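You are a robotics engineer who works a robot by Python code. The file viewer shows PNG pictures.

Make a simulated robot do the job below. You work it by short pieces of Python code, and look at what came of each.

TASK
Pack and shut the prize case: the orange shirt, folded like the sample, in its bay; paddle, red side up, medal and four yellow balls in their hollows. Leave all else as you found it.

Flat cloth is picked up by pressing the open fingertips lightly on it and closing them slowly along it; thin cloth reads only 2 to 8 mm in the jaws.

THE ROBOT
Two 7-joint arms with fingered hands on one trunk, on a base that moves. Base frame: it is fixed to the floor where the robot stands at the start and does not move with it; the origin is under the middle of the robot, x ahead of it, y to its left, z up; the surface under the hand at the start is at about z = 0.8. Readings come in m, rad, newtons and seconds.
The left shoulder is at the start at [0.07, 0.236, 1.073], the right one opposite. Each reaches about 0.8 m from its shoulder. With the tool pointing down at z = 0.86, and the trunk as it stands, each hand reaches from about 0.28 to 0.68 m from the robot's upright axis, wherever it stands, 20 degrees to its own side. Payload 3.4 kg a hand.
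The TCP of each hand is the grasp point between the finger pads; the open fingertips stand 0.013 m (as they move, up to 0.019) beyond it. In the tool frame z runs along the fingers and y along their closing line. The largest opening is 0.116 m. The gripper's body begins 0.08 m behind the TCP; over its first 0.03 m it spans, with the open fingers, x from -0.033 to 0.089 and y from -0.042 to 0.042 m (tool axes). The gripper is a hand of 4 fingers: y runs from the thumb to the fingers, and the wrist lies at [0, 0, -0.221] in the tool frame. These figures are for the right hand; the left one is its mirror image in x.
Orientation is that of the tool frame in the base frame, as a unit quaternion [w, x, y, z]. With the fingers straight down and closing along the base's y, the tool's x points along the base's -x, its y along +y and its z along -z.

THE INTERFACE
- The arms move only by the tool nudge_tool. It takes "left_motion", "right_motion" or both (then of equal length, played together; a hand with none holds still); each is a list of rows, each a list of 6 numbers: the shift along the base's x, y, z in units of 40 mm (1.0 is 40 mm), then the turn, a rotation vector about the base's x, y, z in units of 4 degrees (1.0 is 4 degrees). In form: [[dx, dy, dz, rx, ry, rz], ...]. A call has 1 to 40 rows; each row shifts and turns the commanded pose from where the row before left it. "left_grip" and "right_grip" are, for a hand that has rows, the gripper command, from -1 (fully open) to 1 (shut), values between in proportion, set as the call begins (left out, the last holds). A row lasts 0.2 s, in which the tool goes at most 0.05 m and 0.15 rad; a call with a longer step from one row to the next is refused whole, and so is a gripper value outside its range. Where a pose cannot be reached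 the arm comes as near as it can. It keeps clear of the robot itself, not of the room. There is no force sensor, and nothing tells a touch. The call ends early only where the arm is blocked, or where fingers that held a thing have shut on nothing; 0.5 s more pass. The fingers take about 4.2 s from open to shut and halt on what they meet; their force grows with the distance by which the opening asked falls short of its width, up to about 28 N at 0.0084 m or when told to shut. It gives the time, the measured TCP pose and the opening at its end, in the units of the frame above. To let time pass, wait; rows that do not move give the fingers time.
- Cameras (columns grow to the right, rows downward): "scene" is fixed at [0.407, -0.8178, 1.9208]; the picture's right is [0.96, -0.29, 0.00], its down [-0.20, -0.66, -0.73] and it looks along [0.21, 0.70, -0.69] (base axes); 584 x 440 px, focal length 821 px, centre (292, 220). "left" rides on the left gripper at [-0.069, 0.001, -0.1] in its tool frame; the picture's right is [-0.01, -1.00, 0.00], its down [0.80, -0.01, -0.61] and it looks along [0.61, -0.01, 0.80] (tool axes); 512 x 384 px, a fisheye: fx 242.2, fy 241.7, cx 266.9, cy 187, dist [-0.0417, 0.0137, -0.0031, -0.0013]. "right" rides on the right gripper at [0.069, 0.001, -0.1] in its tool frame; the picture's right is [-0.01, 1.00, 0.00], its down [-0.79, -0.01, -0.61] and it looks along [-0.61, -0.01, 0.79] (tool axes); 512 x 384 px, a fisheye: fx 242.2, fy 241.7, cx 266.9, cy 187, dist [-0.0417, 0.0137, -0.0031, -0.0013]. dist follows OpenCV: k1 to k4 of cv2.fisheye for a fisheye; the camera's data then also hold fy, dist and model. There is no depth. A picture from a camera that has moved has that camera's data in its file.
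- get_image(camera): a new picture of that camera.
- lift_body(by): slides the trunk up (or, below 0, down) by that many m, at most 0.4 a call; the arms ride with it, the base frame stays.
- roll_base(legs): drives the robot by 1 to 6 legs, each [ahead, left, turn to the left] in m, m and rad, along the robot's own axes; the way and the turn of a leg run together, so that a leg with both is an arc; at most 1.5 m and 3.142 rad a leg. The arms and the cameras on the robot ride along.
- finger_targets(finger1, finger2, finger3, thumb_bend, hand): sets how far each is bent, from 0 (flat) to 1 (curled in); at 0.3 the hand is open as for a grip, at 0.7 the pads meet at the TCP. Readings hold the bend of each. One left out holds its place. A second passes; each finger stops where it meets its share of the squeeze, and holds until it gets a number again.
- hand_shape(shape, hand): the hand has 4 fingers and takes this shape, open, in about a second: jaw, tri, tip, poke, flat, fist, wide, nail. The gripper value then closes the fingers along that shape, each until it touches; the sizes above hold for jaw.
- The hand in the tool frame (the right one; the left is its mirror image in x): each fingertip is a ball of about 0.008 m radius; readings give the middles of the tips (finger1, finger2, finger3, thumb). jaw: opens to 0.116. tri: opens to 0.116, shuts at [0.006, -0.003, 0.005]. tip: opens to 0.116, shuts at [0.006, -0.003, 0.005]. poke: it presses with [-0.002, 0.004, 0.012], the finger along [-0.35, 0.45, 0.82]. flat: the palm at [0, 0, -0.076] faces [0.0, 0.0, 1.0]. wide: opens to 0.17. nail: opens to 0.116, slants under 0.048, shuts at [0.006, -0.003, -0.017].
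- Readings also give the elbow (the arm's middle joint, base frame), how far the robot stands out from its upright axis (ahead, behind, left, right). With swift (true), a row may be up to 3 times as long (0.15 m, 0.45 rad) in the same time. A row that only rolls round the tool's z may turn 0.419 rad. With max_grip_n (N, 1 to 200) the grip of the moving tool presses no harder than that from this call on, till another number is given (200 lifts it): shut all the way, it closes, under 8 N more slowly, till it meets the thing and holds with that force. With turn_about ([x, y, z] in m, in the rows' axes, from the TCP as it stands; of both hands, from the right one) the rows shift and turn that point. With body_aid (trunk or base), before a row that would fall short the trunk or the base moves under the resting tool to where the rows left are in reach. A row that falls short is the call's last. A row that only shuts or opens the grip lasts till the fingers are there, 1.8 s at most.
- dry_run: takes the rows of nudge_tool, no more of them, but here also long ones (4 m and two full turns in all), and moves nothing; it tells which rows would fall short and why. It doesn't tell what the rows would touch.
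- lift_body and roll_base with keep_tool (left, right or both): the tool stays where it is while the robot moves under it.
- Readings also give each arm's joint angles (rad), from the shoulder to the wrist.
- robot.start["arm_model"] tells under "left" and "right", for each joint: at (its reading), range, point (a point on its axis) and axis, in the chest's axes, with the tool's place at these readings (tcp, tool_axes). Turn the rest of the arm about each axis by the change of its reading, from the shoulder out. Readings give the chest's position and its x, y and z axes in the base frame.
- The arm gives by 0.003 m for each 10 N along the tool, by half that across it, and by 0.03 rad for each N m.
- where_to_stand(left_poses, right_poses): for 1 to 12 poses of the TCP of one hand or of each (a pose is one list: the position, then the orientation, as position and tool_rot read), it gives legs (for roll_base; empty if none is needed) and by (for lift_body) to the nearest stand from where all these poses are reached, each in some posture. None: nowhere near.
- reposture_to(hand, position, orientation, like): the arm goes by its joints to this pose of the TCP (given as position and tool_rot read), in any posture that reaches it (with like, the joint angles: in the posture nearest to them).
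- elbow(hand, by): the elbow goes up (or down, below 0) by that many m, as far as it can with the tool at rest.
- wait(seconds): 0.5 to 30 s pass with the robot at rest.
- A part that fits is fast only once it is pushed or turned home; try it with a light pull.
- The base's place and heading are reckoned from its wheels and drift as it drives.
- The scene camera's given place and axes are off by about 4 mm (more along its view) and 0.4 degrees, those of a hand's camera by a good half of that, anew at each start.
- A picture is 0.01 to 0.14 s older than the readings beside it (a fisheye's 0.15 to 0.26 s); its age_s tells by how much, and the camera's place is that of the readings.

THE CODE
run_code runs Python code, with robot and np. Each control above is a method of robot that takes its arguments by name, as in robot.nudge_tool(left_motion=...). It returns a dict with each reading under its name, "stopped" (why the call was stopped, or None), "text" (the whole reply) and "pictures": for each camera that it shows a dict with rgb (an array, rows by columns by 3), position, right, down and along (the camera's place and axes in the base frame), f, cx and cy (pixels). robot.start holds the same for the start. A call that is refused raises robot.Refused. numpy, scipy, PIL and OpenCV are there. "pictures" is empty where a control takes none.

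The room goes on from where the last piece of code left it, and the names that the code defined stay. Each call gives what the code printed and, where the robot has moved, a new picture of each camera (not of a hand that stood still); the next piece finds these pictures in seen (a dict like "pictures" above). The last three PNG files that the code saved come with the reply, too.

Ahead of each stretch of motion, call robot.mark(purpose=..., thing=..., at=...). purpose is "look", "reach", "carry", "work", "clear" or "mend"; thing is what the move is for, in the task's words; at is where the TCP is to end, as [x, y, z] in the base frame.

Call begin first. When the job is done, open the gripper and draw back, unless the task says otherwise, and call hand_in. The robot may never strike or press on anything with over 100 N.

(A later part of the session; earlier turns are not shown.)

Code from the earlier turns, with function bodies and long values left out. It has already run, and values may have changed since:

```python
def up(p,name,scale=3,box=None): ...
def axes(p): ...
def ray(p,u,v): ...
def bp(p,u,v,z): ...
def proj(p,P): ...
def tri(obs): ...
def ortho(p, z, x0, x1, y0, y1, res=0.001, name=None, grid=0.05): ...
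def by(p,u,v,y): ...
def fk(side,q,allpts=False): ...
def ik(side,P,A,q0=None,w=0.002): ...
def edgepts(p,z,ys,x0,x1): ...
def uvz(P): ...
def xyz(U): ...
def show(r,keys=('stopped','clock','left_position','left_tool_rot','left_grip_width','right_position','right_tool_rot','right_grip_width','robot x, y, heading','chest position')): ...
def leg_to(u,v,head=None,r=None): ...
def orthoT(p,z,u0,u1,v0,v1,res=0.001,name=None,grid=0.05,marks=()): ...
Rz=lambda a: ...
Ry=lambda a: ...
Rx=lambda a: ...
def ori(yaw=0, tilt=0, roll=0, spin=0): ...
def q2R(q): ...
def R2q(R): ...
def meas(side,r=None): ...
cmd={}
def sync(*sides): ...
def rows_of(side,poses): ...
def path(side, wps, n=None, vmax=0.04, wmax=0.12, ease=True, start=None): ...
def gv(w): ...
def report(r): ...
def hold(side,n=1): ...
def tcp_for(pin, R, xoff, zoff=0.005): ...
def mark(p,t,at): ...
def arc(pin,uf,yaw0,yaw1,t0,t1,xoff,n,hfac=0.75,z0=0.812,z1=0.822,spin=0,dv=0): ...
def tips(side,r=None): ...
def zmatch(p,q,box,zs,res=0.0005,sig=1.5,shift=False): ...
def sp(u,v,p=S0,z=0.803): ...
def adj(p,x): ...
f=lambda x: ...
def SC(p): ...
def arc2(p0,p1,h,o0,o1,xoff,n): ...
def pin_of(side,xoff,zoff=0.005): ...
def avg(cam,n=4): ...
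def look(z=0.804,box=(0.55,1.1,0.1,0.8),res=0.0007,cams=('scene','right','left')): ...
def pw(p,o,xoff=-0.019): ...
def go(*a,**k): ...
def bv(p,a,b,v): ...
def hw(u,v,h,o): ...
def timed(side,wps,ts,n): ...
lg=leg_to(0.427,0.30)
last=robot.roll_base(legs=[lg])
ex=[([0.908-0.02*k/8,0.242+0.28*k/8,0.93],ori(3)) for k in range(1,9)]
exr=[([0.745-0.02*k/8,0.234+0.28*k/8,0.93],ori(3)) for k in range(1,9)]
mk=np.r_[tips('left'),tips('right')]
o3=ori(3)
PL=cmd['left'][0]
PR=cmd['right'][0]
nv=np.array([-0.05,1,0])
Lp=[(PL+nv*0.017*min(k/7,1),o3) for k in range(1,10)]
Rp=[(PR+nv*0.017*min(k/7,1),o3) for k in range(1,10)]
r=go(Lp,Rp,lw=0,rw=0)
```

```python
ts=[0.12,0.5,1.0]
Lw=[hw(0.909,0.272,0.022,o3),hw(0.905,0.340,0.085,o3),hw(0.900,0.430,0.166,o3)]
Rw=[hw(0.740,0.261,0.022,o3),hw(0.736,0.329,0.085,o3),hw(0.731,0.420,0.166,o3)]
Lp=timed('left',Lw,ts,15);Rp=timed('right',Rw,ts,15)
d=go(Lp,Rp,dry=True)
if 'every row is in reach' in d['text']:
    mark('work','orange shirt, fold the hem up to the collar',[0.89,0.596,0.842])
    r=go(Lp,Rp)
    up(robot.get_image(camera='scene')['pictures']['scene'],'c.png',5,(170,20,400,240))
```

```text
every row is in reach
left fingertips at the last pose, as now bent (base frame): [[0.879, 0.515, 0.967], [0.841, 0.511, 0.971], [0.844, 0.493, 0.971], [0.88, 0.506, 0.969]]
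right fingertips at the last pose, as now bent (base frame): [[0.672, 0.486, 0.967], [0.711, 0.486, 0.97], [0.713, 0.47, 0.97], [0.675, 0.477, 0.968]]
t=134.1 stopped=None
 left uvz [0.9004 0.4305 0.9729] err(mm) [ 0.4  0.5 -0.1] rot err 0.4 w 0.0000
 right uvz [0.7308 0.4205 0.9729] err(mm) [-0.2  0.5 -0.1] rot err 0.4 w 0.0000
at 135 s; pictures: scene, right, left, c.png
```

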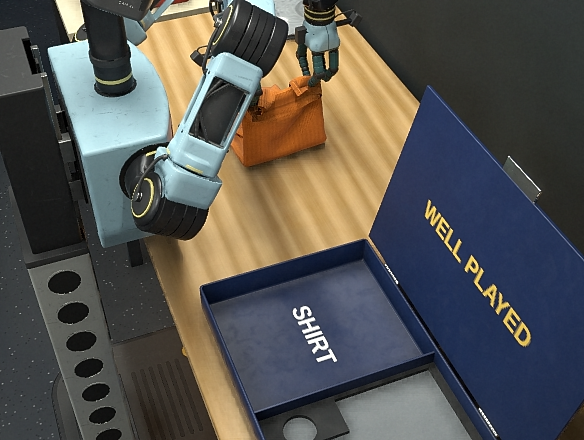

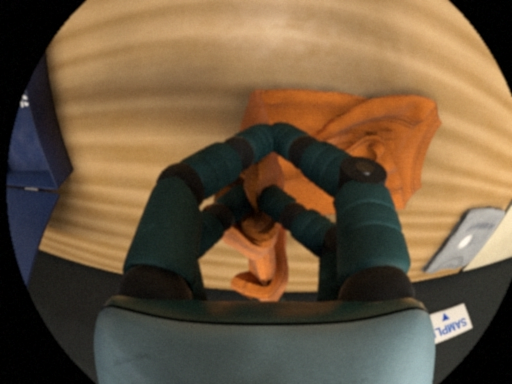

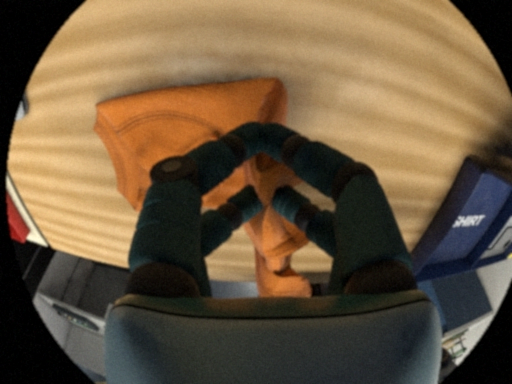

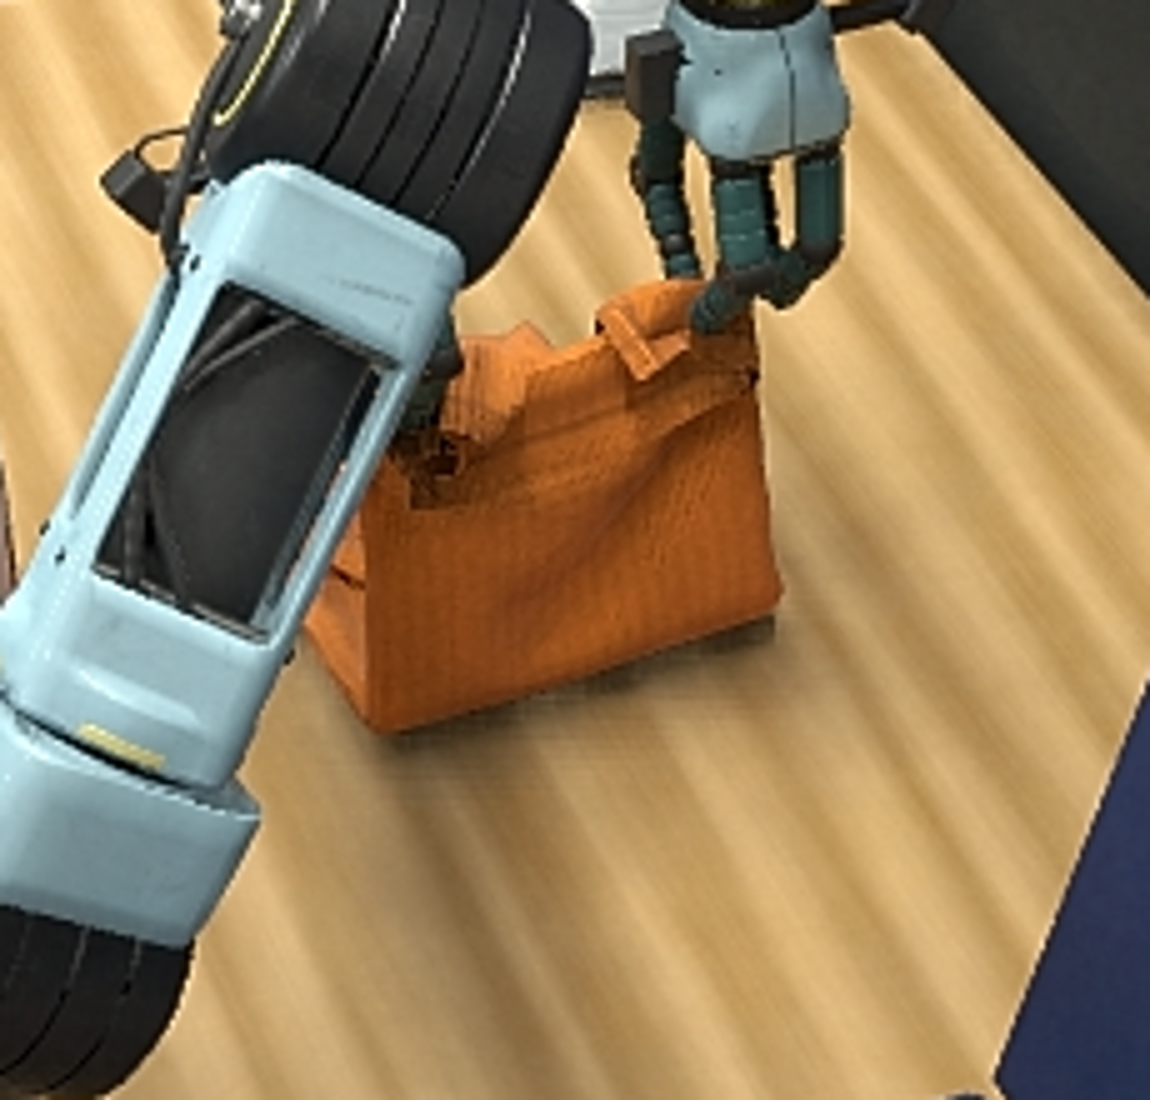

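```python
lg=leg_to(0.42,0.525);print(lg)
last=robot.roll_base(legs=[lg],keep_tool='both');report(last);print(last['stopped'],last['robot x, y, heading']);sync()
ts=[0.15,0.6,1.0]
Lw=[hw(0.899,0.456,0.158,o3),hw(0.894,0.530,0.088,o3),hw(0.890,0.586,0.042,o3)]
Rw=[hw(0.730,0.446,0.158,o3),hw(0.725,0.520,0.088,o3),hw(0.721,0.576,0.042,o3)]
Lp=timed('left',Lw,ts,15);Rp=timed('right',Rw,ts,15)
d=go(Lp+[hw(0.886,0.66,0.04,o3)],Rp+[hw(0.717,0.65,0.04,o3)],dry=True)
if not last['stopped'] and 'every row is in reach' in d['text']:
    r=go(Lp,Rp)
    look(z=0.81,box=(0.64,0.98,0.36,0.74),res=0.0004)
```

```text
[-0.005047589324659237, 0.22617095457211162, -0.00035153127827503017]
t=141.9 stopped=None
 left uvz [0.9004 0.4336 0.9723] err(mm) [ 0.4  3.6 -0.7] rot err 0.6 w 0.0000
 right uvz [0.7305 0.4225 0.9731] err(mm) [-0.5  2.5  0.1] rot err 0.6 w 0.0000
None [0.3769, 0.5594, 0.093]
right hand would fall short: row 16 (row 16: the arm would meet the robot's body; short by 0.025 m and 0.0 rad; another posture of the arm reaches the last pose; with body_aid the robot looks for a place from which the rows are in reach)
left fingertips at the last pose, as now bent (base frame): [[0.844, 0.745, 0.841], [0.807, 0.741, 0.845], [0.809, 0.723, 0.845], [0.846, 0.737, 0.843]]
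right fingertips at the last pose, as now bent (base frame): [[0.639, 0.716, 0.841], [0.678, 0.715, 0.844], [0.68, 0.699, 0.844], [0.641, 0.707, 0.842]]
at 142 s; pictures: scene, left
```

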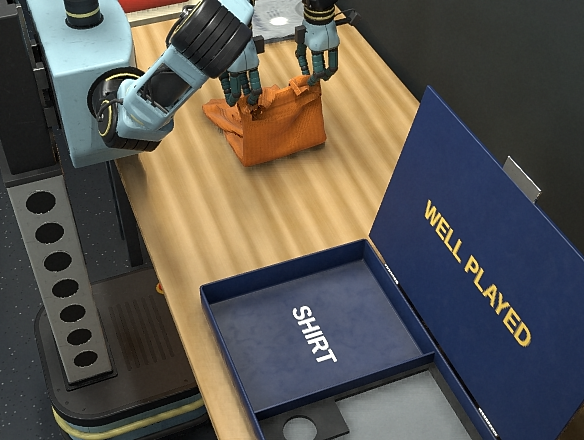

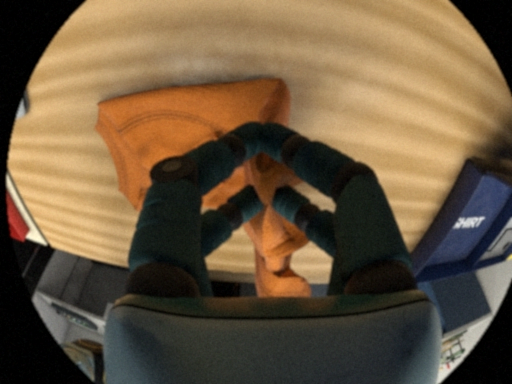

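```python
r=go(Lp,Rp)
look(z=0.81,box=(0.64,0.98,0.36,0.74),res=0.0004)
```

```text
t=147.7 stopped=None
 left uvz [0.8895 0.5872 0.849 ] err(mm) [-0.5  1.2 -0. ] rot err 0.3 w 0.0000
 right uvz [0.721  0.5776 0.849 ] err(mm) [ 0.   1.6 -0. ] rot err 0.1 w 0.0000
at 150 s; pictures: scene, right, left, a.png, b.png, c.png
```

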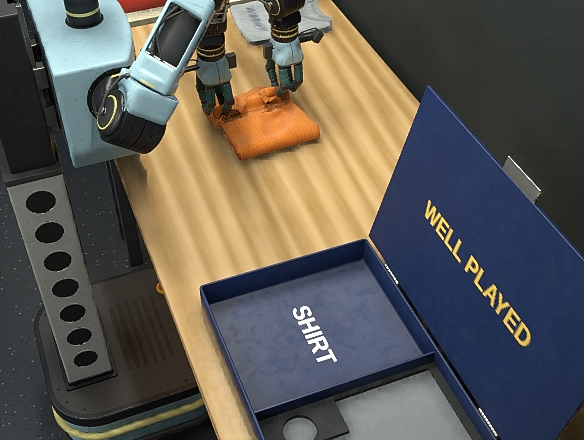

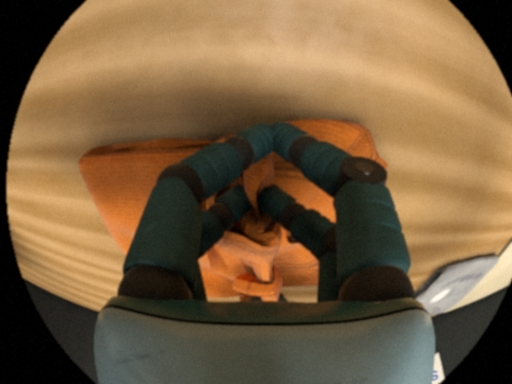

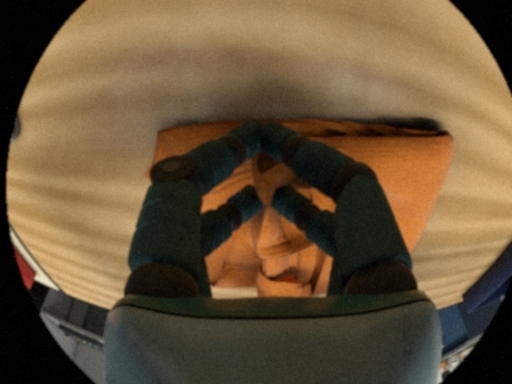

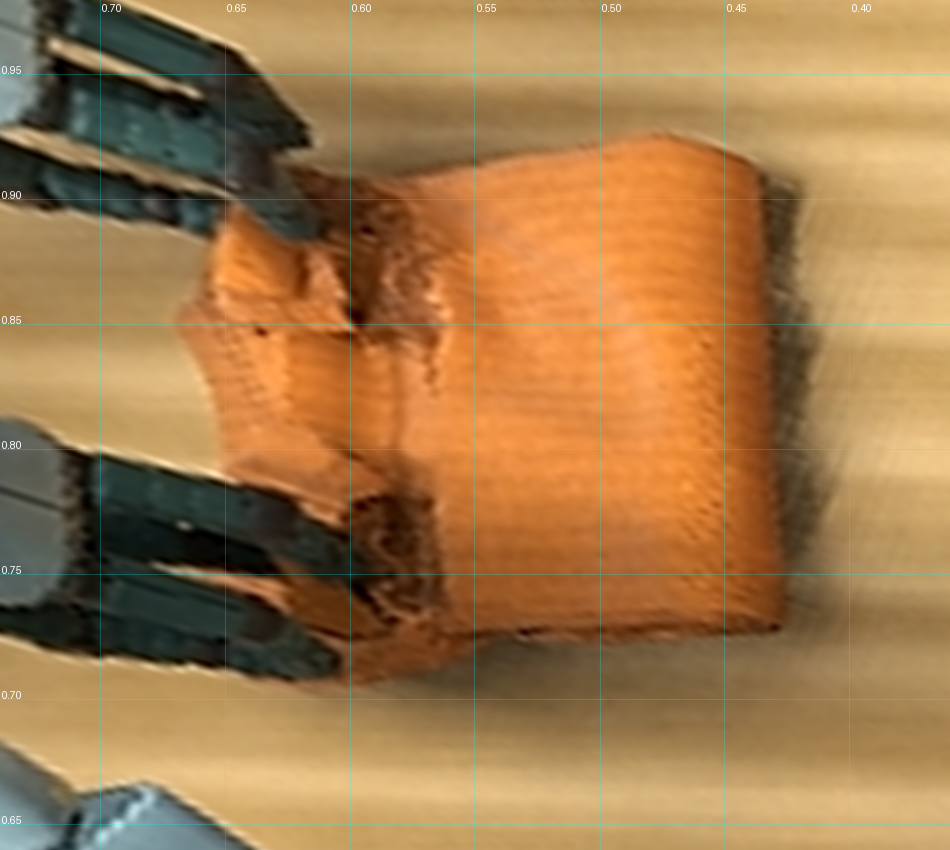

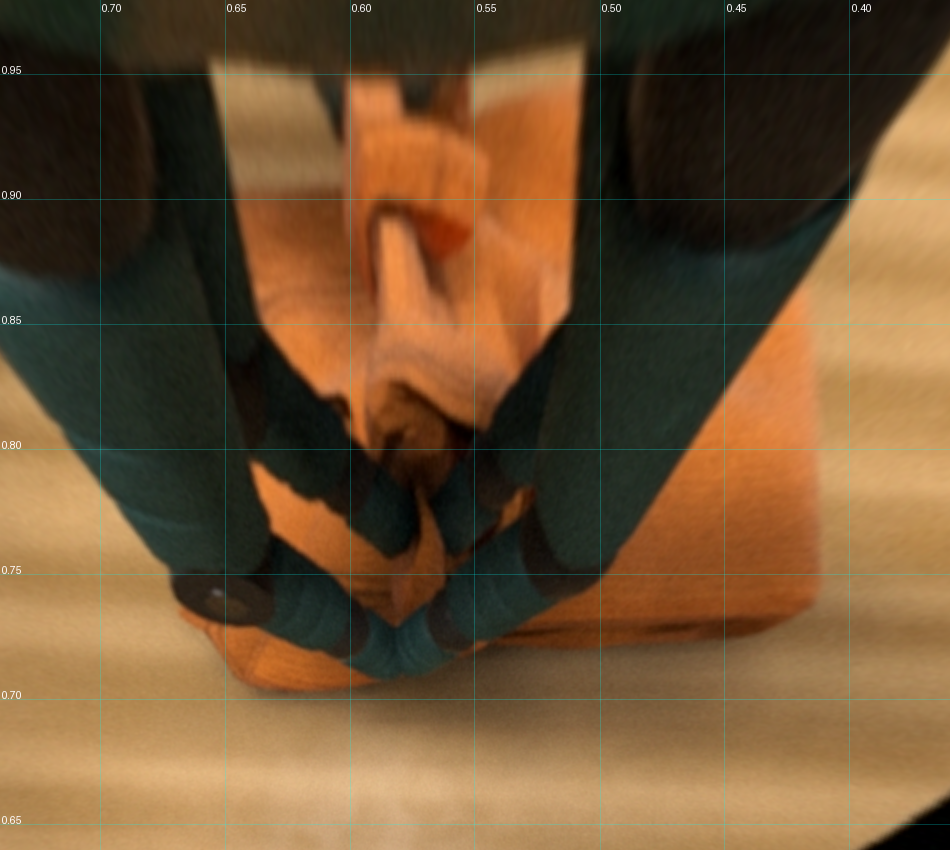

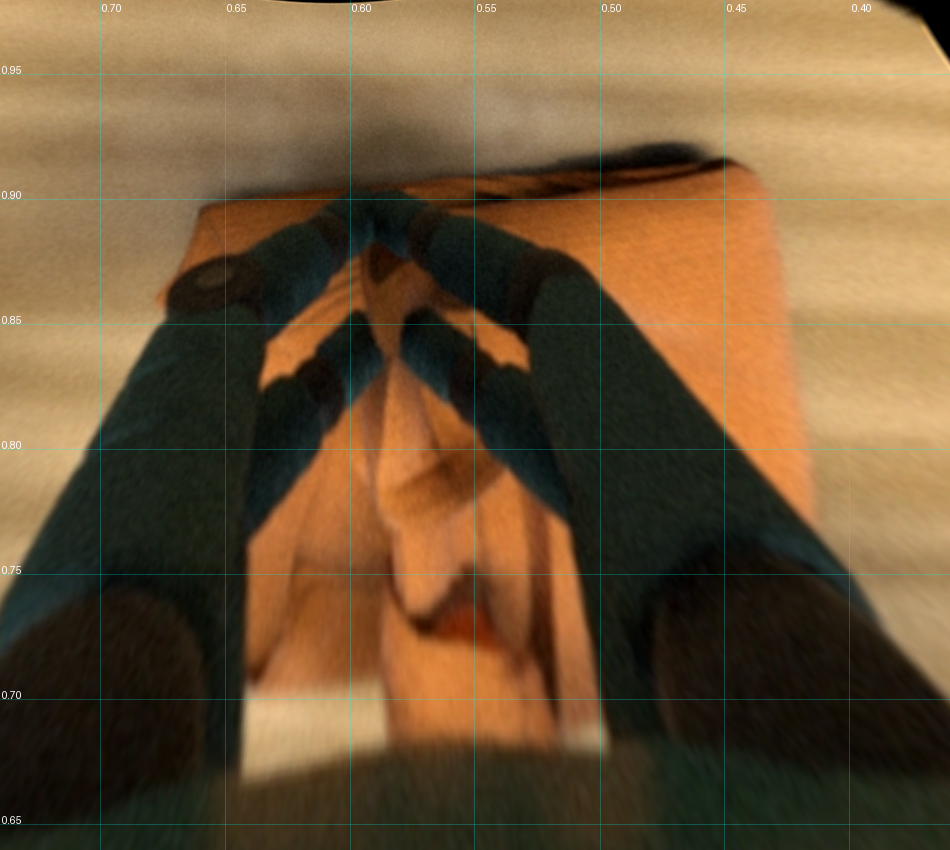

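```python
o12=Rx(12)@o3;o16=Rx(16)@o3
Lp0=path('left',[hw(0.889,0.602,0.031,o3)],n=3,ease=False);Rp0=path('right',[hw(0.720,0.592,0.031,o3)],n=3,ease=False)
sv=dict(cmd);cmd['left']=Lp0[-1];cmd['right']=Rp0[-1]
ts=[0.28,0.6,0.78,0.88,1]
Lp=timed('left',[hw(0.888,0.615,0.030,o3),hw(0.886,0.660,0.029,o12),hw(0.885,0.688,0.027,o16),hw(0.885,0.694,0.05,o16),hw(0.885,0.685,0.095,o16)],ts,22)
Rp=timed('right',[hw(0.720,0.605,0.030,o3),hw(0.719,0.650,0.029,o12),hw(0.719,0.678,0.027,o16),hw(0.720,0.684,0.05,o16),hw(0.722,0.675,0.095,o16)],ts,22)
cmd.update(sv)
d=go(Lp0+Lp,Rp0+Rp,dry=True)
```

```text
every row is in reach
left fingertips at the last pose, as now bent (base frame): [[0.841, 0.77, 0.898], [0.804, 0.765, 0.902], [0.806, 0.748, 0.897], [0.843, 0.761, 0.898]]
right fingertips at the last pose, as now bent (base frame): [[0.642, 0.741, 0.898], [0.681, 0.74, 0.9], [0.683, 0.725, 0.895], [0.644, 0.732, 0.896]]
at 152 s; pictures: scene
```

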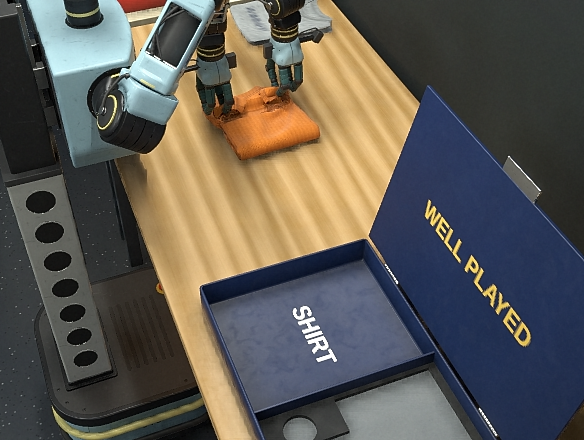

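```python
r=go(Lp0,Rp0,quiet=True)
mark('clear','orange shirt, hem',Lp[-1][0])
r=go(Lp,Rp,lw=0.024,rw=0.024)
look(z=0.812,box=(0.64,0.98,0.36,0.74),res=0.0004)
```

```text
t=161.9 stopped=None
 left uvz [0.8846 0.6861 0.9019] err(mm) [-0.4  2.4  0.1] rot err 0.5 w 0.0229
 right uvz [0.722  0.6752 0.9013] err(mm) [-0.   1.6 -0.5] rot err 0.2 w 0.0246
at 162 s; pictures: scene, right, left, a.png, b.png, c.png
```

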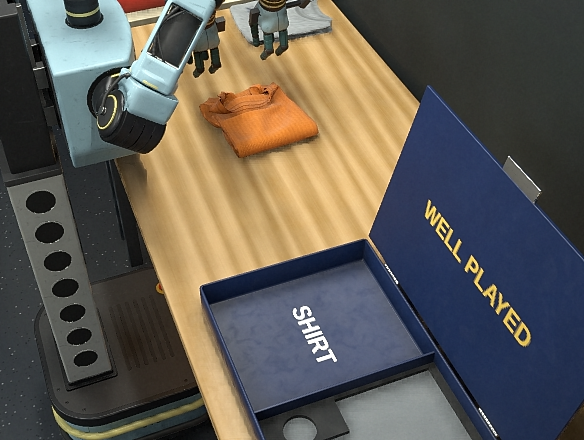

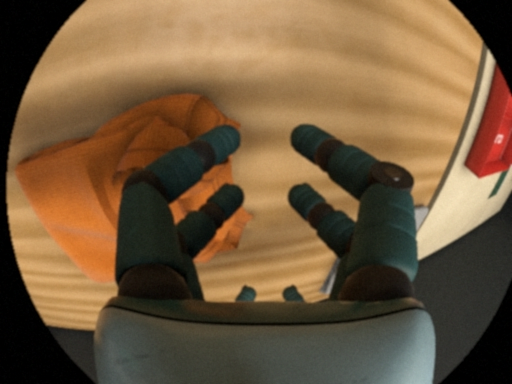

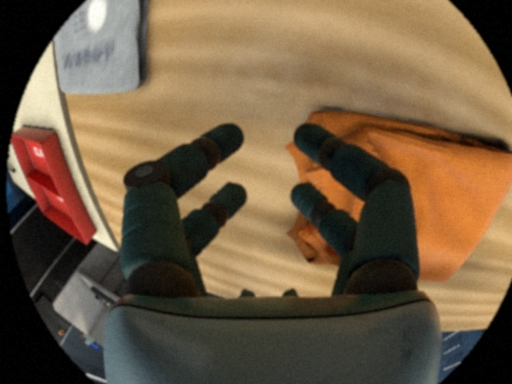

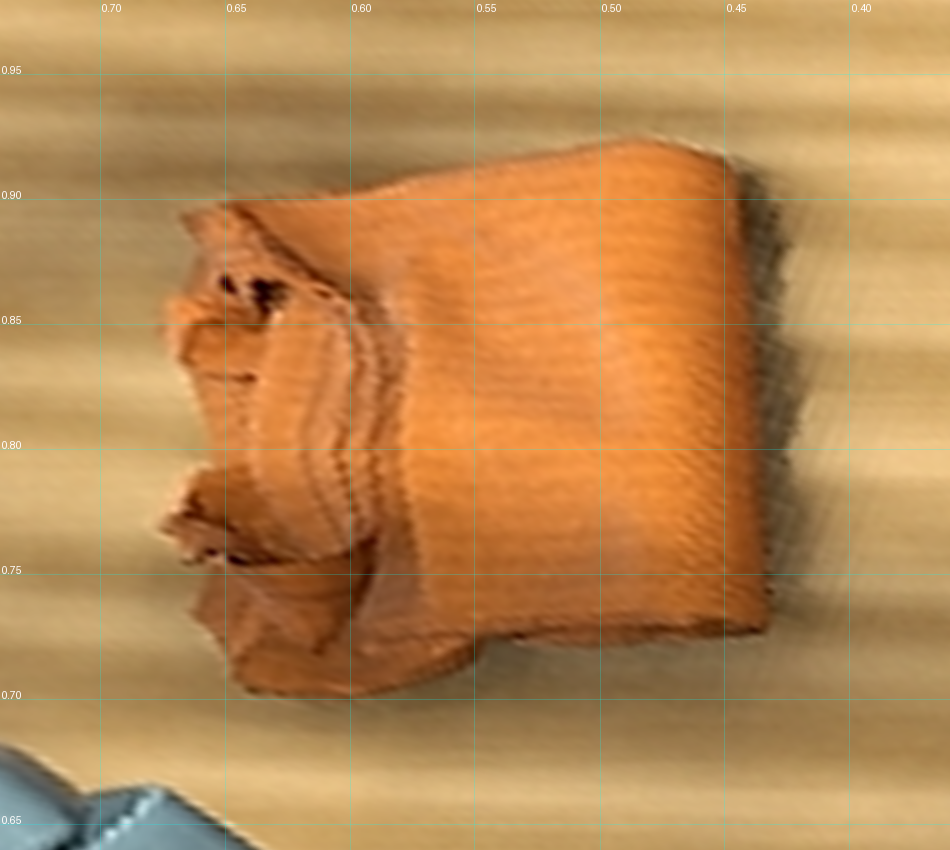

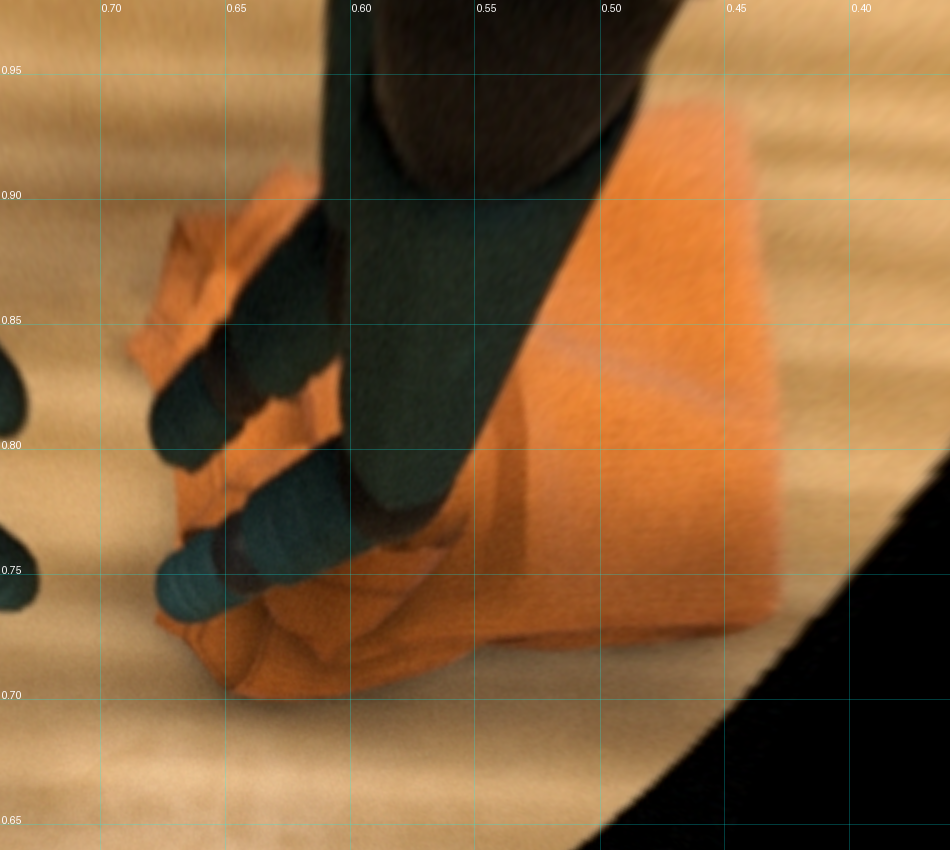

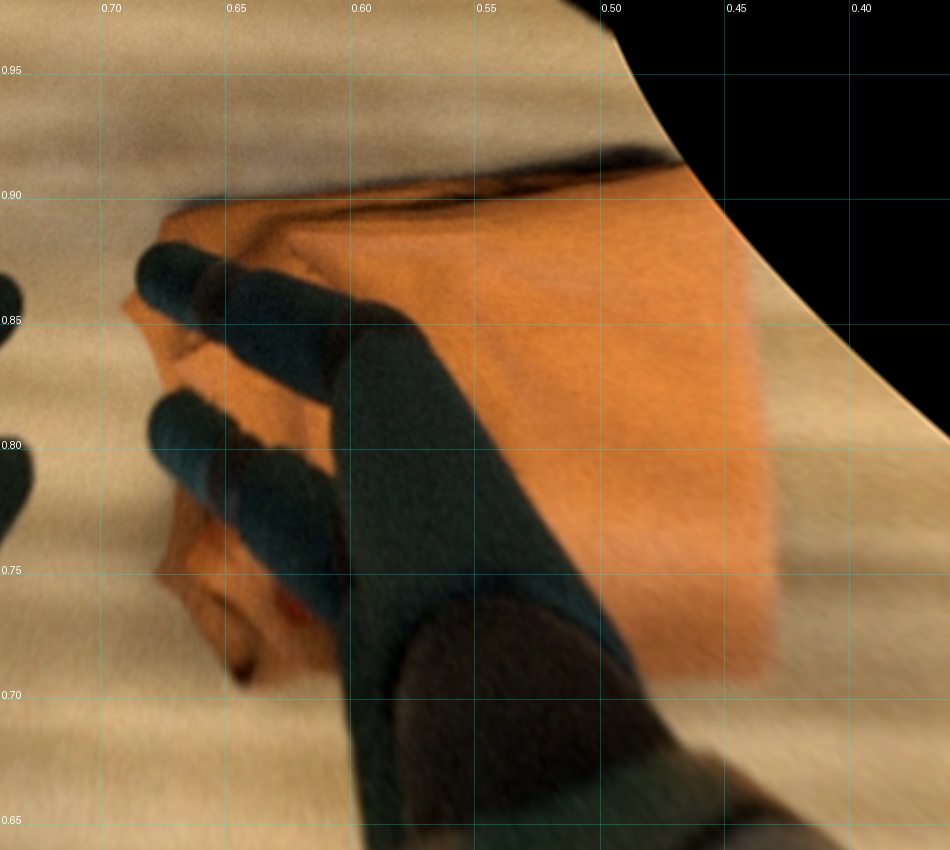

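```python
sync()
o22=Rx(22)@o3
mark('mend','orange shirt, turn the hem flat',[0.795,0.675,0.832])
Rp1=path('right',[hw(0.775,0.56,0.085,o22),hw(0.795,0.518,0.055,o22),hw(0.795,0.522,0.034,o22)],n=10)
Lp1=path('left',[hw(0.955,0.58,0.11,o16)],n=10)
sv=dict(cmd);cmd['left']=Lp1[-1];cmd['right']=Rp1[-1]
ts=[0.2,0.5,0.78,0.88,1]
Rp=timed('right',[hw(0.795,0.552,0.032,o22),hw(0.795,0.61,0.030,o22),hw(0.795,0.672,0.025,o22),hw(0.795,0.68,0.045,o22),hw(0.79,0.66,0.09,o16)],ts,22)
Lp=timed('left',[hw(0.955,0.66,0.11,o16)],[1.0],22)
cmd.update(sv)
d=go(Lp1+Lp,Rp1+Rp,dry=True)
if 'every row is in reach' in d['text']:
    r=go(Lp1+Lp,Rp1+Rp,rw=0.014)
    look(z=0.815,box=(0.64,0.98,0.36,0.74),res=0.0004)
```

```text
every row is in reach
left fingertips at the last pose, as now bent (base frame): [[0.911, 0.76, 0.918], [0.874, 0.755, 0.917], [0.879, 0.716, 0.906], [0.917, 0.722, 0.907]]
right fingertips at the last pose, as now bent (base frame): [[0.71, 0.741, 0.899], [0.747, 0.747, 0.898], [0.753, 0.709, 0.887], [0.715, 0.703, 0.888]]
t=168.9 stopped=None
 left uvz [0.9545 0.6588 0.9176] err(mm) [-0.5  0.1  0.8] rot err 0.0 w 0.0229
 right uvz [0.7898 0.659  0.8972] err(mm) [-0.2  0.4  0.4] rot err 0.2 w 0.0147
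at 169 s; pictures: scene, right, left, a.png, b.png, c.png
```

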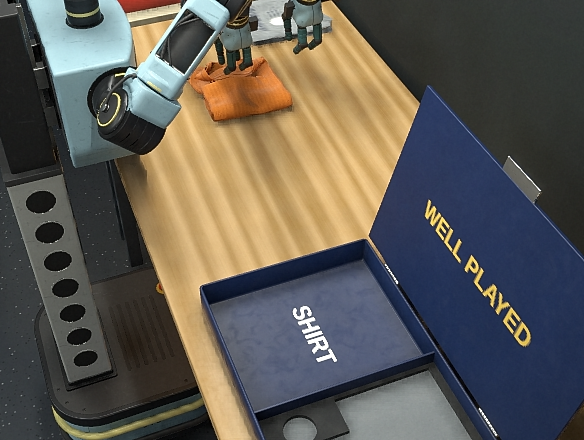

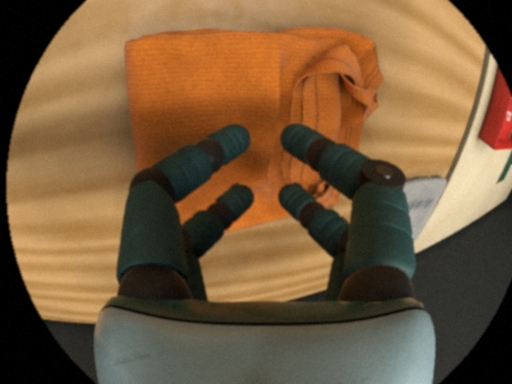

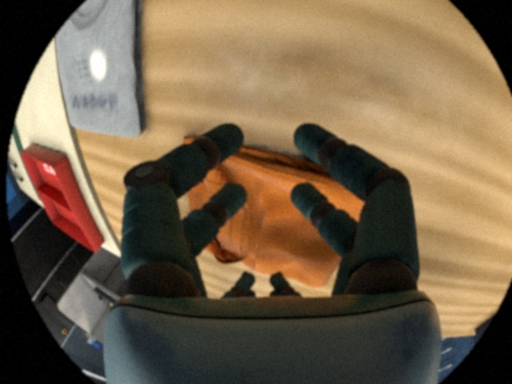

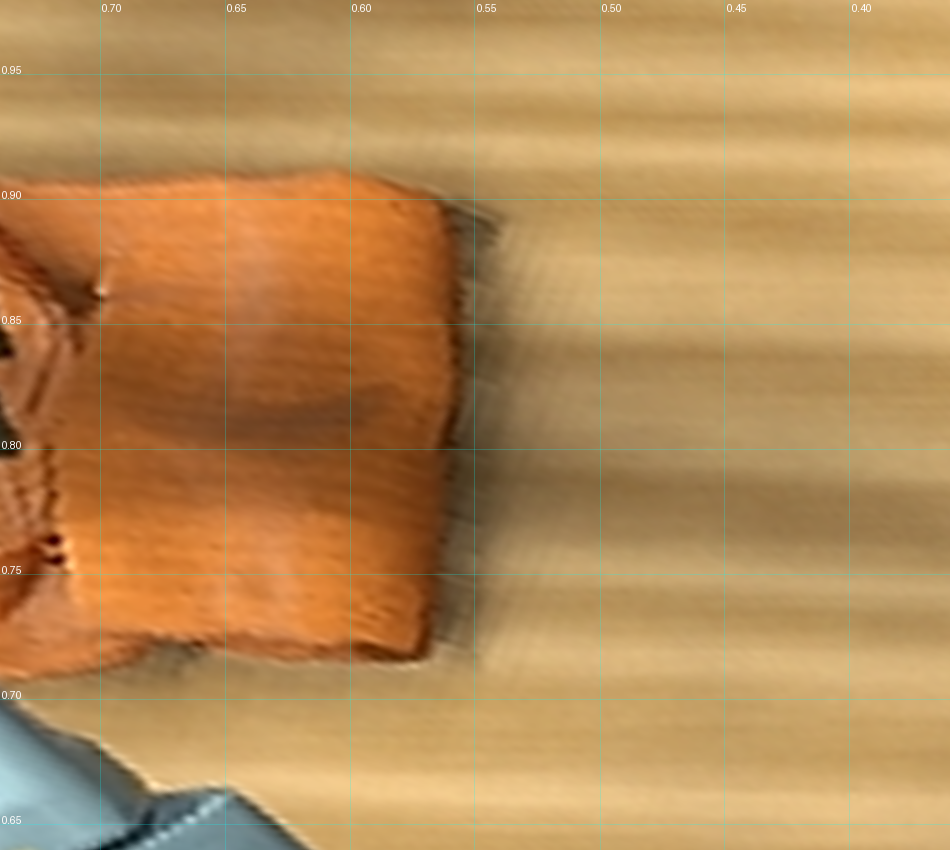

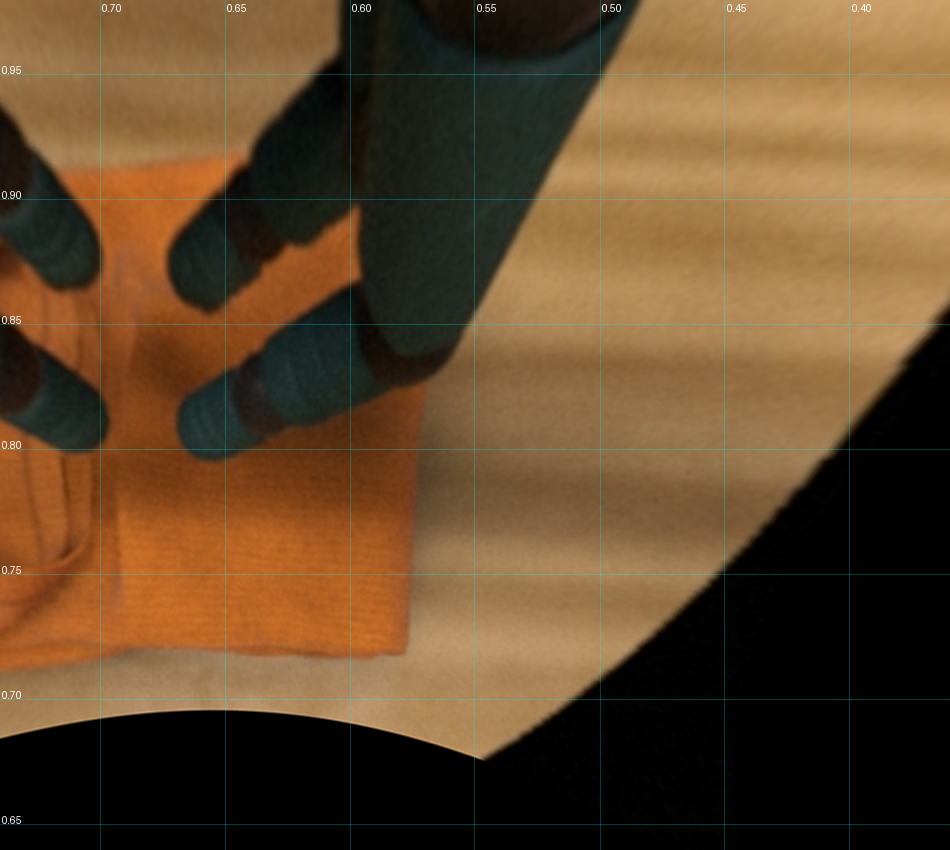

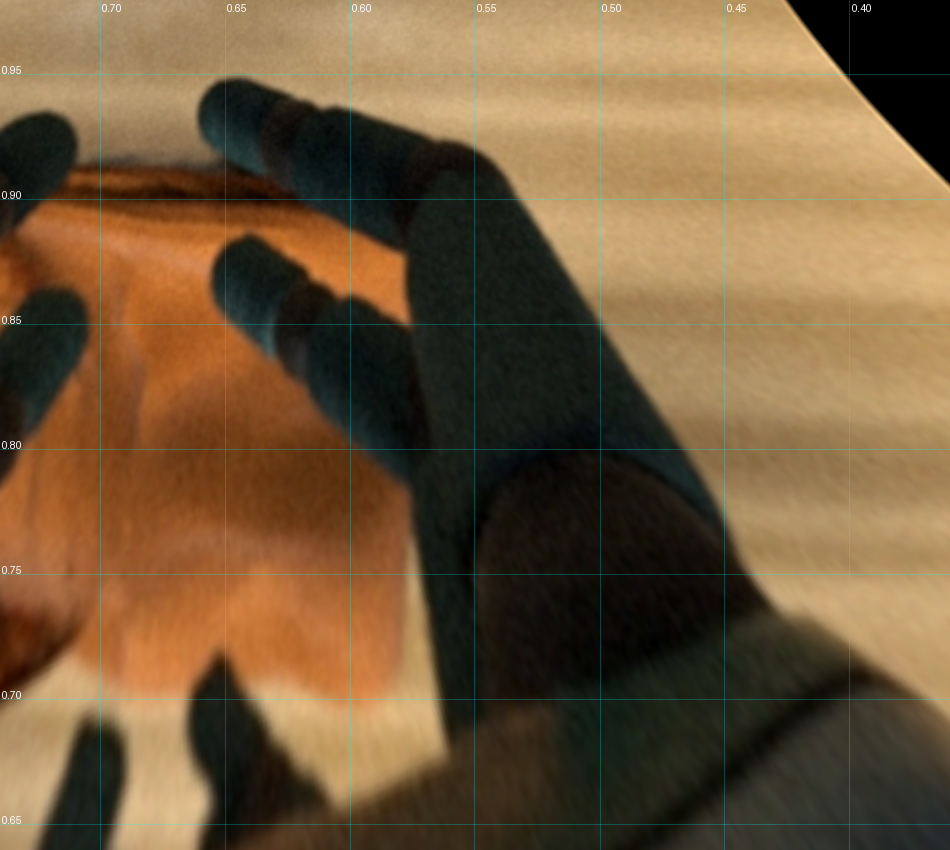

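```python
up(P_right,'a.png',5,(220,10,420,230))
orthoT(P_left,0.82,0.86,1.17,0.78,1.08,0.0004,'b.png',0.02)
orthoT(SC(P_scene),0.82,0.66,1.17,0.52,1.08,0.0005,'c.png');
```

```text
at 169 s; pictures: a.png, b.png, c.png
```

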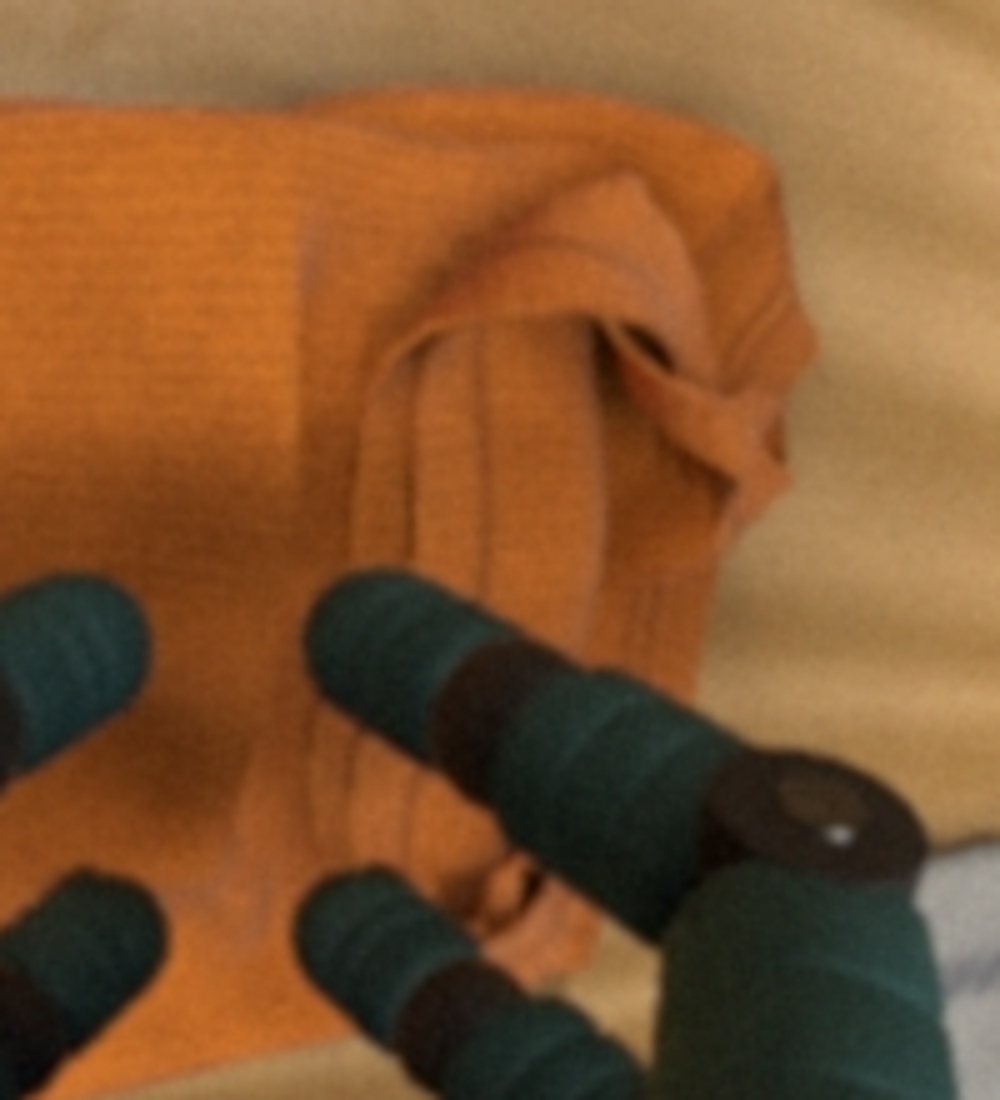

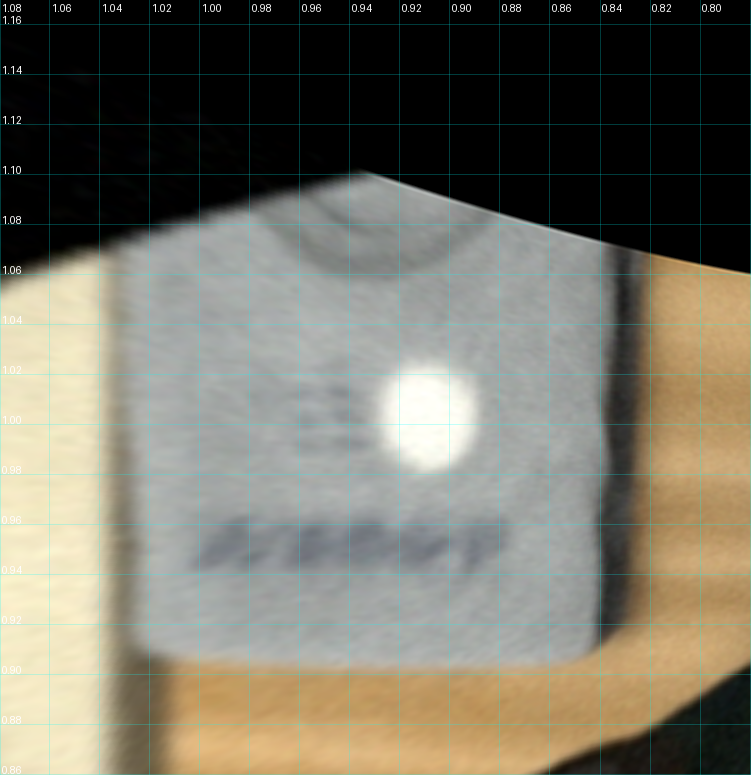

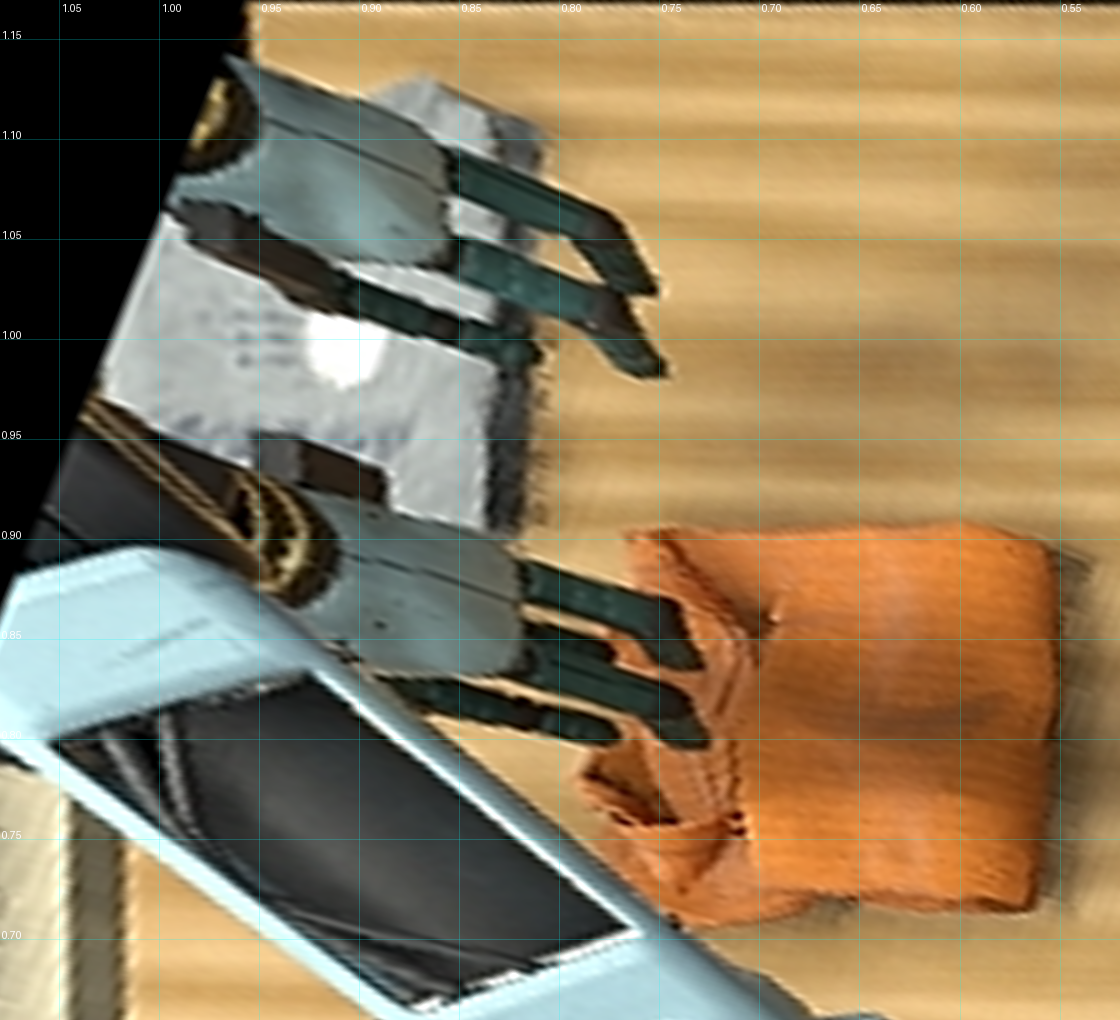

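```python
o0=ori(-2)
Rp1=path('right',[([0.808,0.668,0.865],Rx(5)@o0),([0.81,0.669,0.832],o0)],n=7)
Lp1=path('left',[([0.975,0.665,0.925],o3)],n=7)
sv=dict(cmd);cmd['left']=Lp1[-1];cmd['right']=Rp1[-1]
Rp=[(np.array([0.81,0.669+0.043*min(k/16,1),0.832]),o0) for k in range(1,18)]
cmd.update(sv)
d=go(Lp1+[Lp1[-1]]*17,Rp1+Rp,dry=True)
if 'every row is in reach' in d['text']:
    r=go(Lp1,Rp1,rw=0.03);print(tips('right'))
    up(robot.get_image(camera='right')['pictures']['right'],'a.png',2.5)
```

```text
every row is in reach
left fingertips at the last pose, as now bent (base frame): [[0.931, 0.768, 0.92], [0.893, 0.763, 0.92], [0.899, 0.722, 0.92], [0.936, 0.728, 0.92]]
right fingertips at the last pose, as now bent (base frame): [[0.727, 0.793, 0.827], [0.765, 0.795, 0.827], [0.767, 0.765, 0.828], [0.729, 0.763, 0.828]]
t=171.4 stopped=None
 left uvz [0.9744 0.6652 0.9258] err(mm) [-0.6  0.2  0.8] rot err 0.3 w 0.0229
 right uvz [0.8097 0.6699 0.8331] err(mm) [-0.3  0.9  1.1] rot err 0.3 w 0.0306
[[0.791  0.6934 0.8285]
 [0.8296 0.6919 0.8278]
 [0.8276 0.6464 0.8277]
 [0.7905 0.6474 0.8283]]
at 171 s; pictures: scene, right, left, a.png
```

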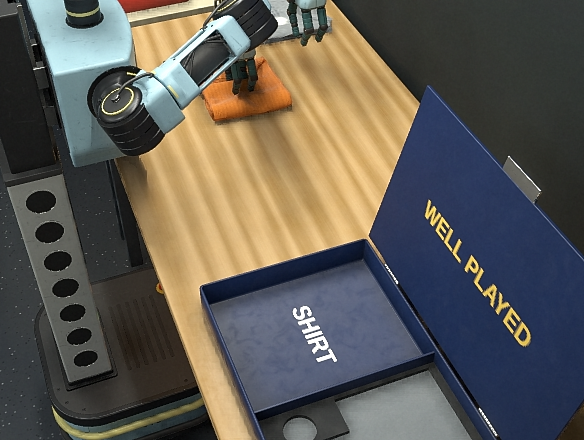

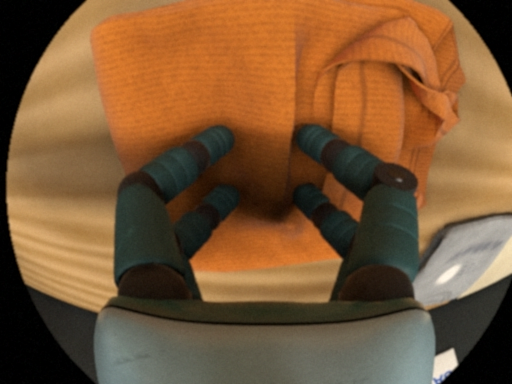

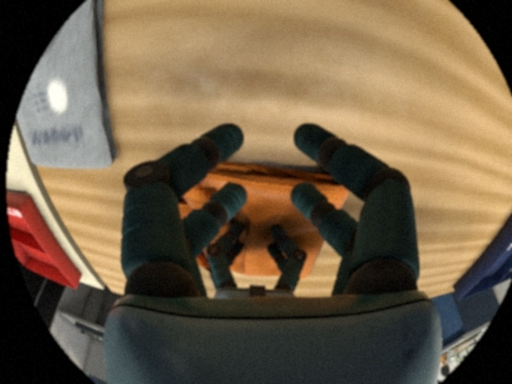

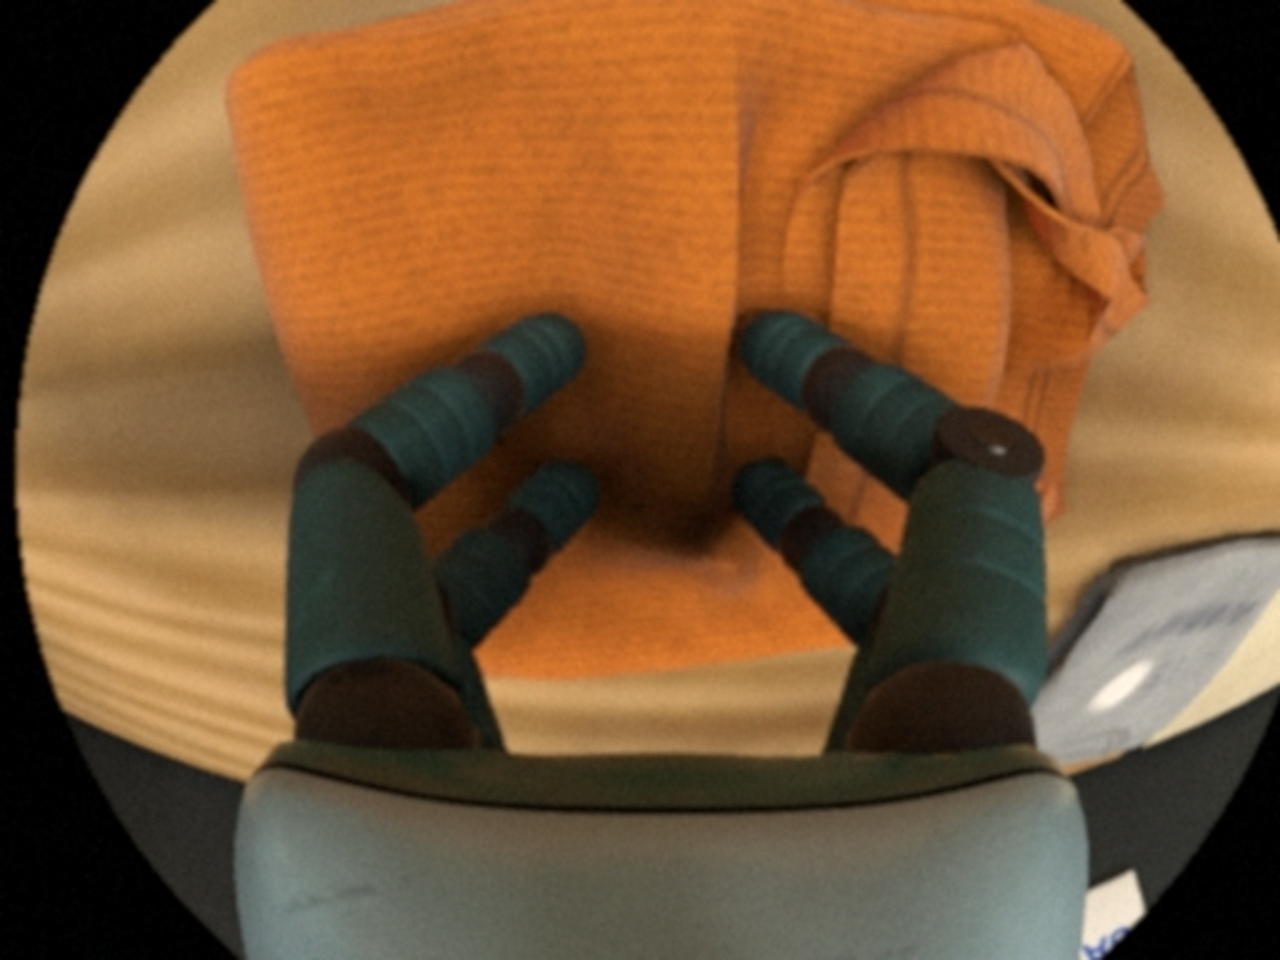

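```python
Rp1=path('right',[([0.81,0.669,0.8265],Rx(5)@o0)],n=2,ease=False)
r=go(None,Rp1);print(tips('right'))
Rp=[(np.array([0.81,0.669+0.043*min(k/16,1),0.8265]),Rx(5-2.8*min(k/10,1))@o0) for k in range(1,18)]
r=go(None,Rp,rw=0.116);print(tips('right'))
up(robot.get_image(camera='right')['pictures']['right'],'a.png',2.5)
up(robot.get_image(camera='scene')['pictures']['scene'],'b.png',8,(170,20,320,140))
```

```text
t=172.3 stopped=None
 left uvz [0.9745 0.6652 0.9258] err(mm) [-0.5  0.2  0.8] rot err 0.3 w 0.0229
 right uvz [0.8098 0.6692 0.8278] err(mm) [-0.2  0.2  1.3] rot err 0.2 w 0.0286
[[0.7914 0.6926 0.8266]
 [0.8296 0.6916 0.8244]
 [0.8275 0.6455 0.8209]
 [0.791  0.6468 0.8206]]
t=176.0 stopped=None
 left uvz [0.9744 0.6654 0.9257] err(mm) [-0.6  0.4  0.7] rot err 0.3 w 0.0229
 right uvz [0.8099 0.7131 0.8266] err(mm) [-0.1  1.1  0.1] rot err 0.5 w 0.1155
[[0.7935 0.7811 0.8243]
 [0.8308 0.7795 0.8237]
 [0.8263 0.6456 0.819 ]
 [0.7898 0.6479 0.82  ]]
at 176 s; pictures: scene, right, a.png, b.png
```

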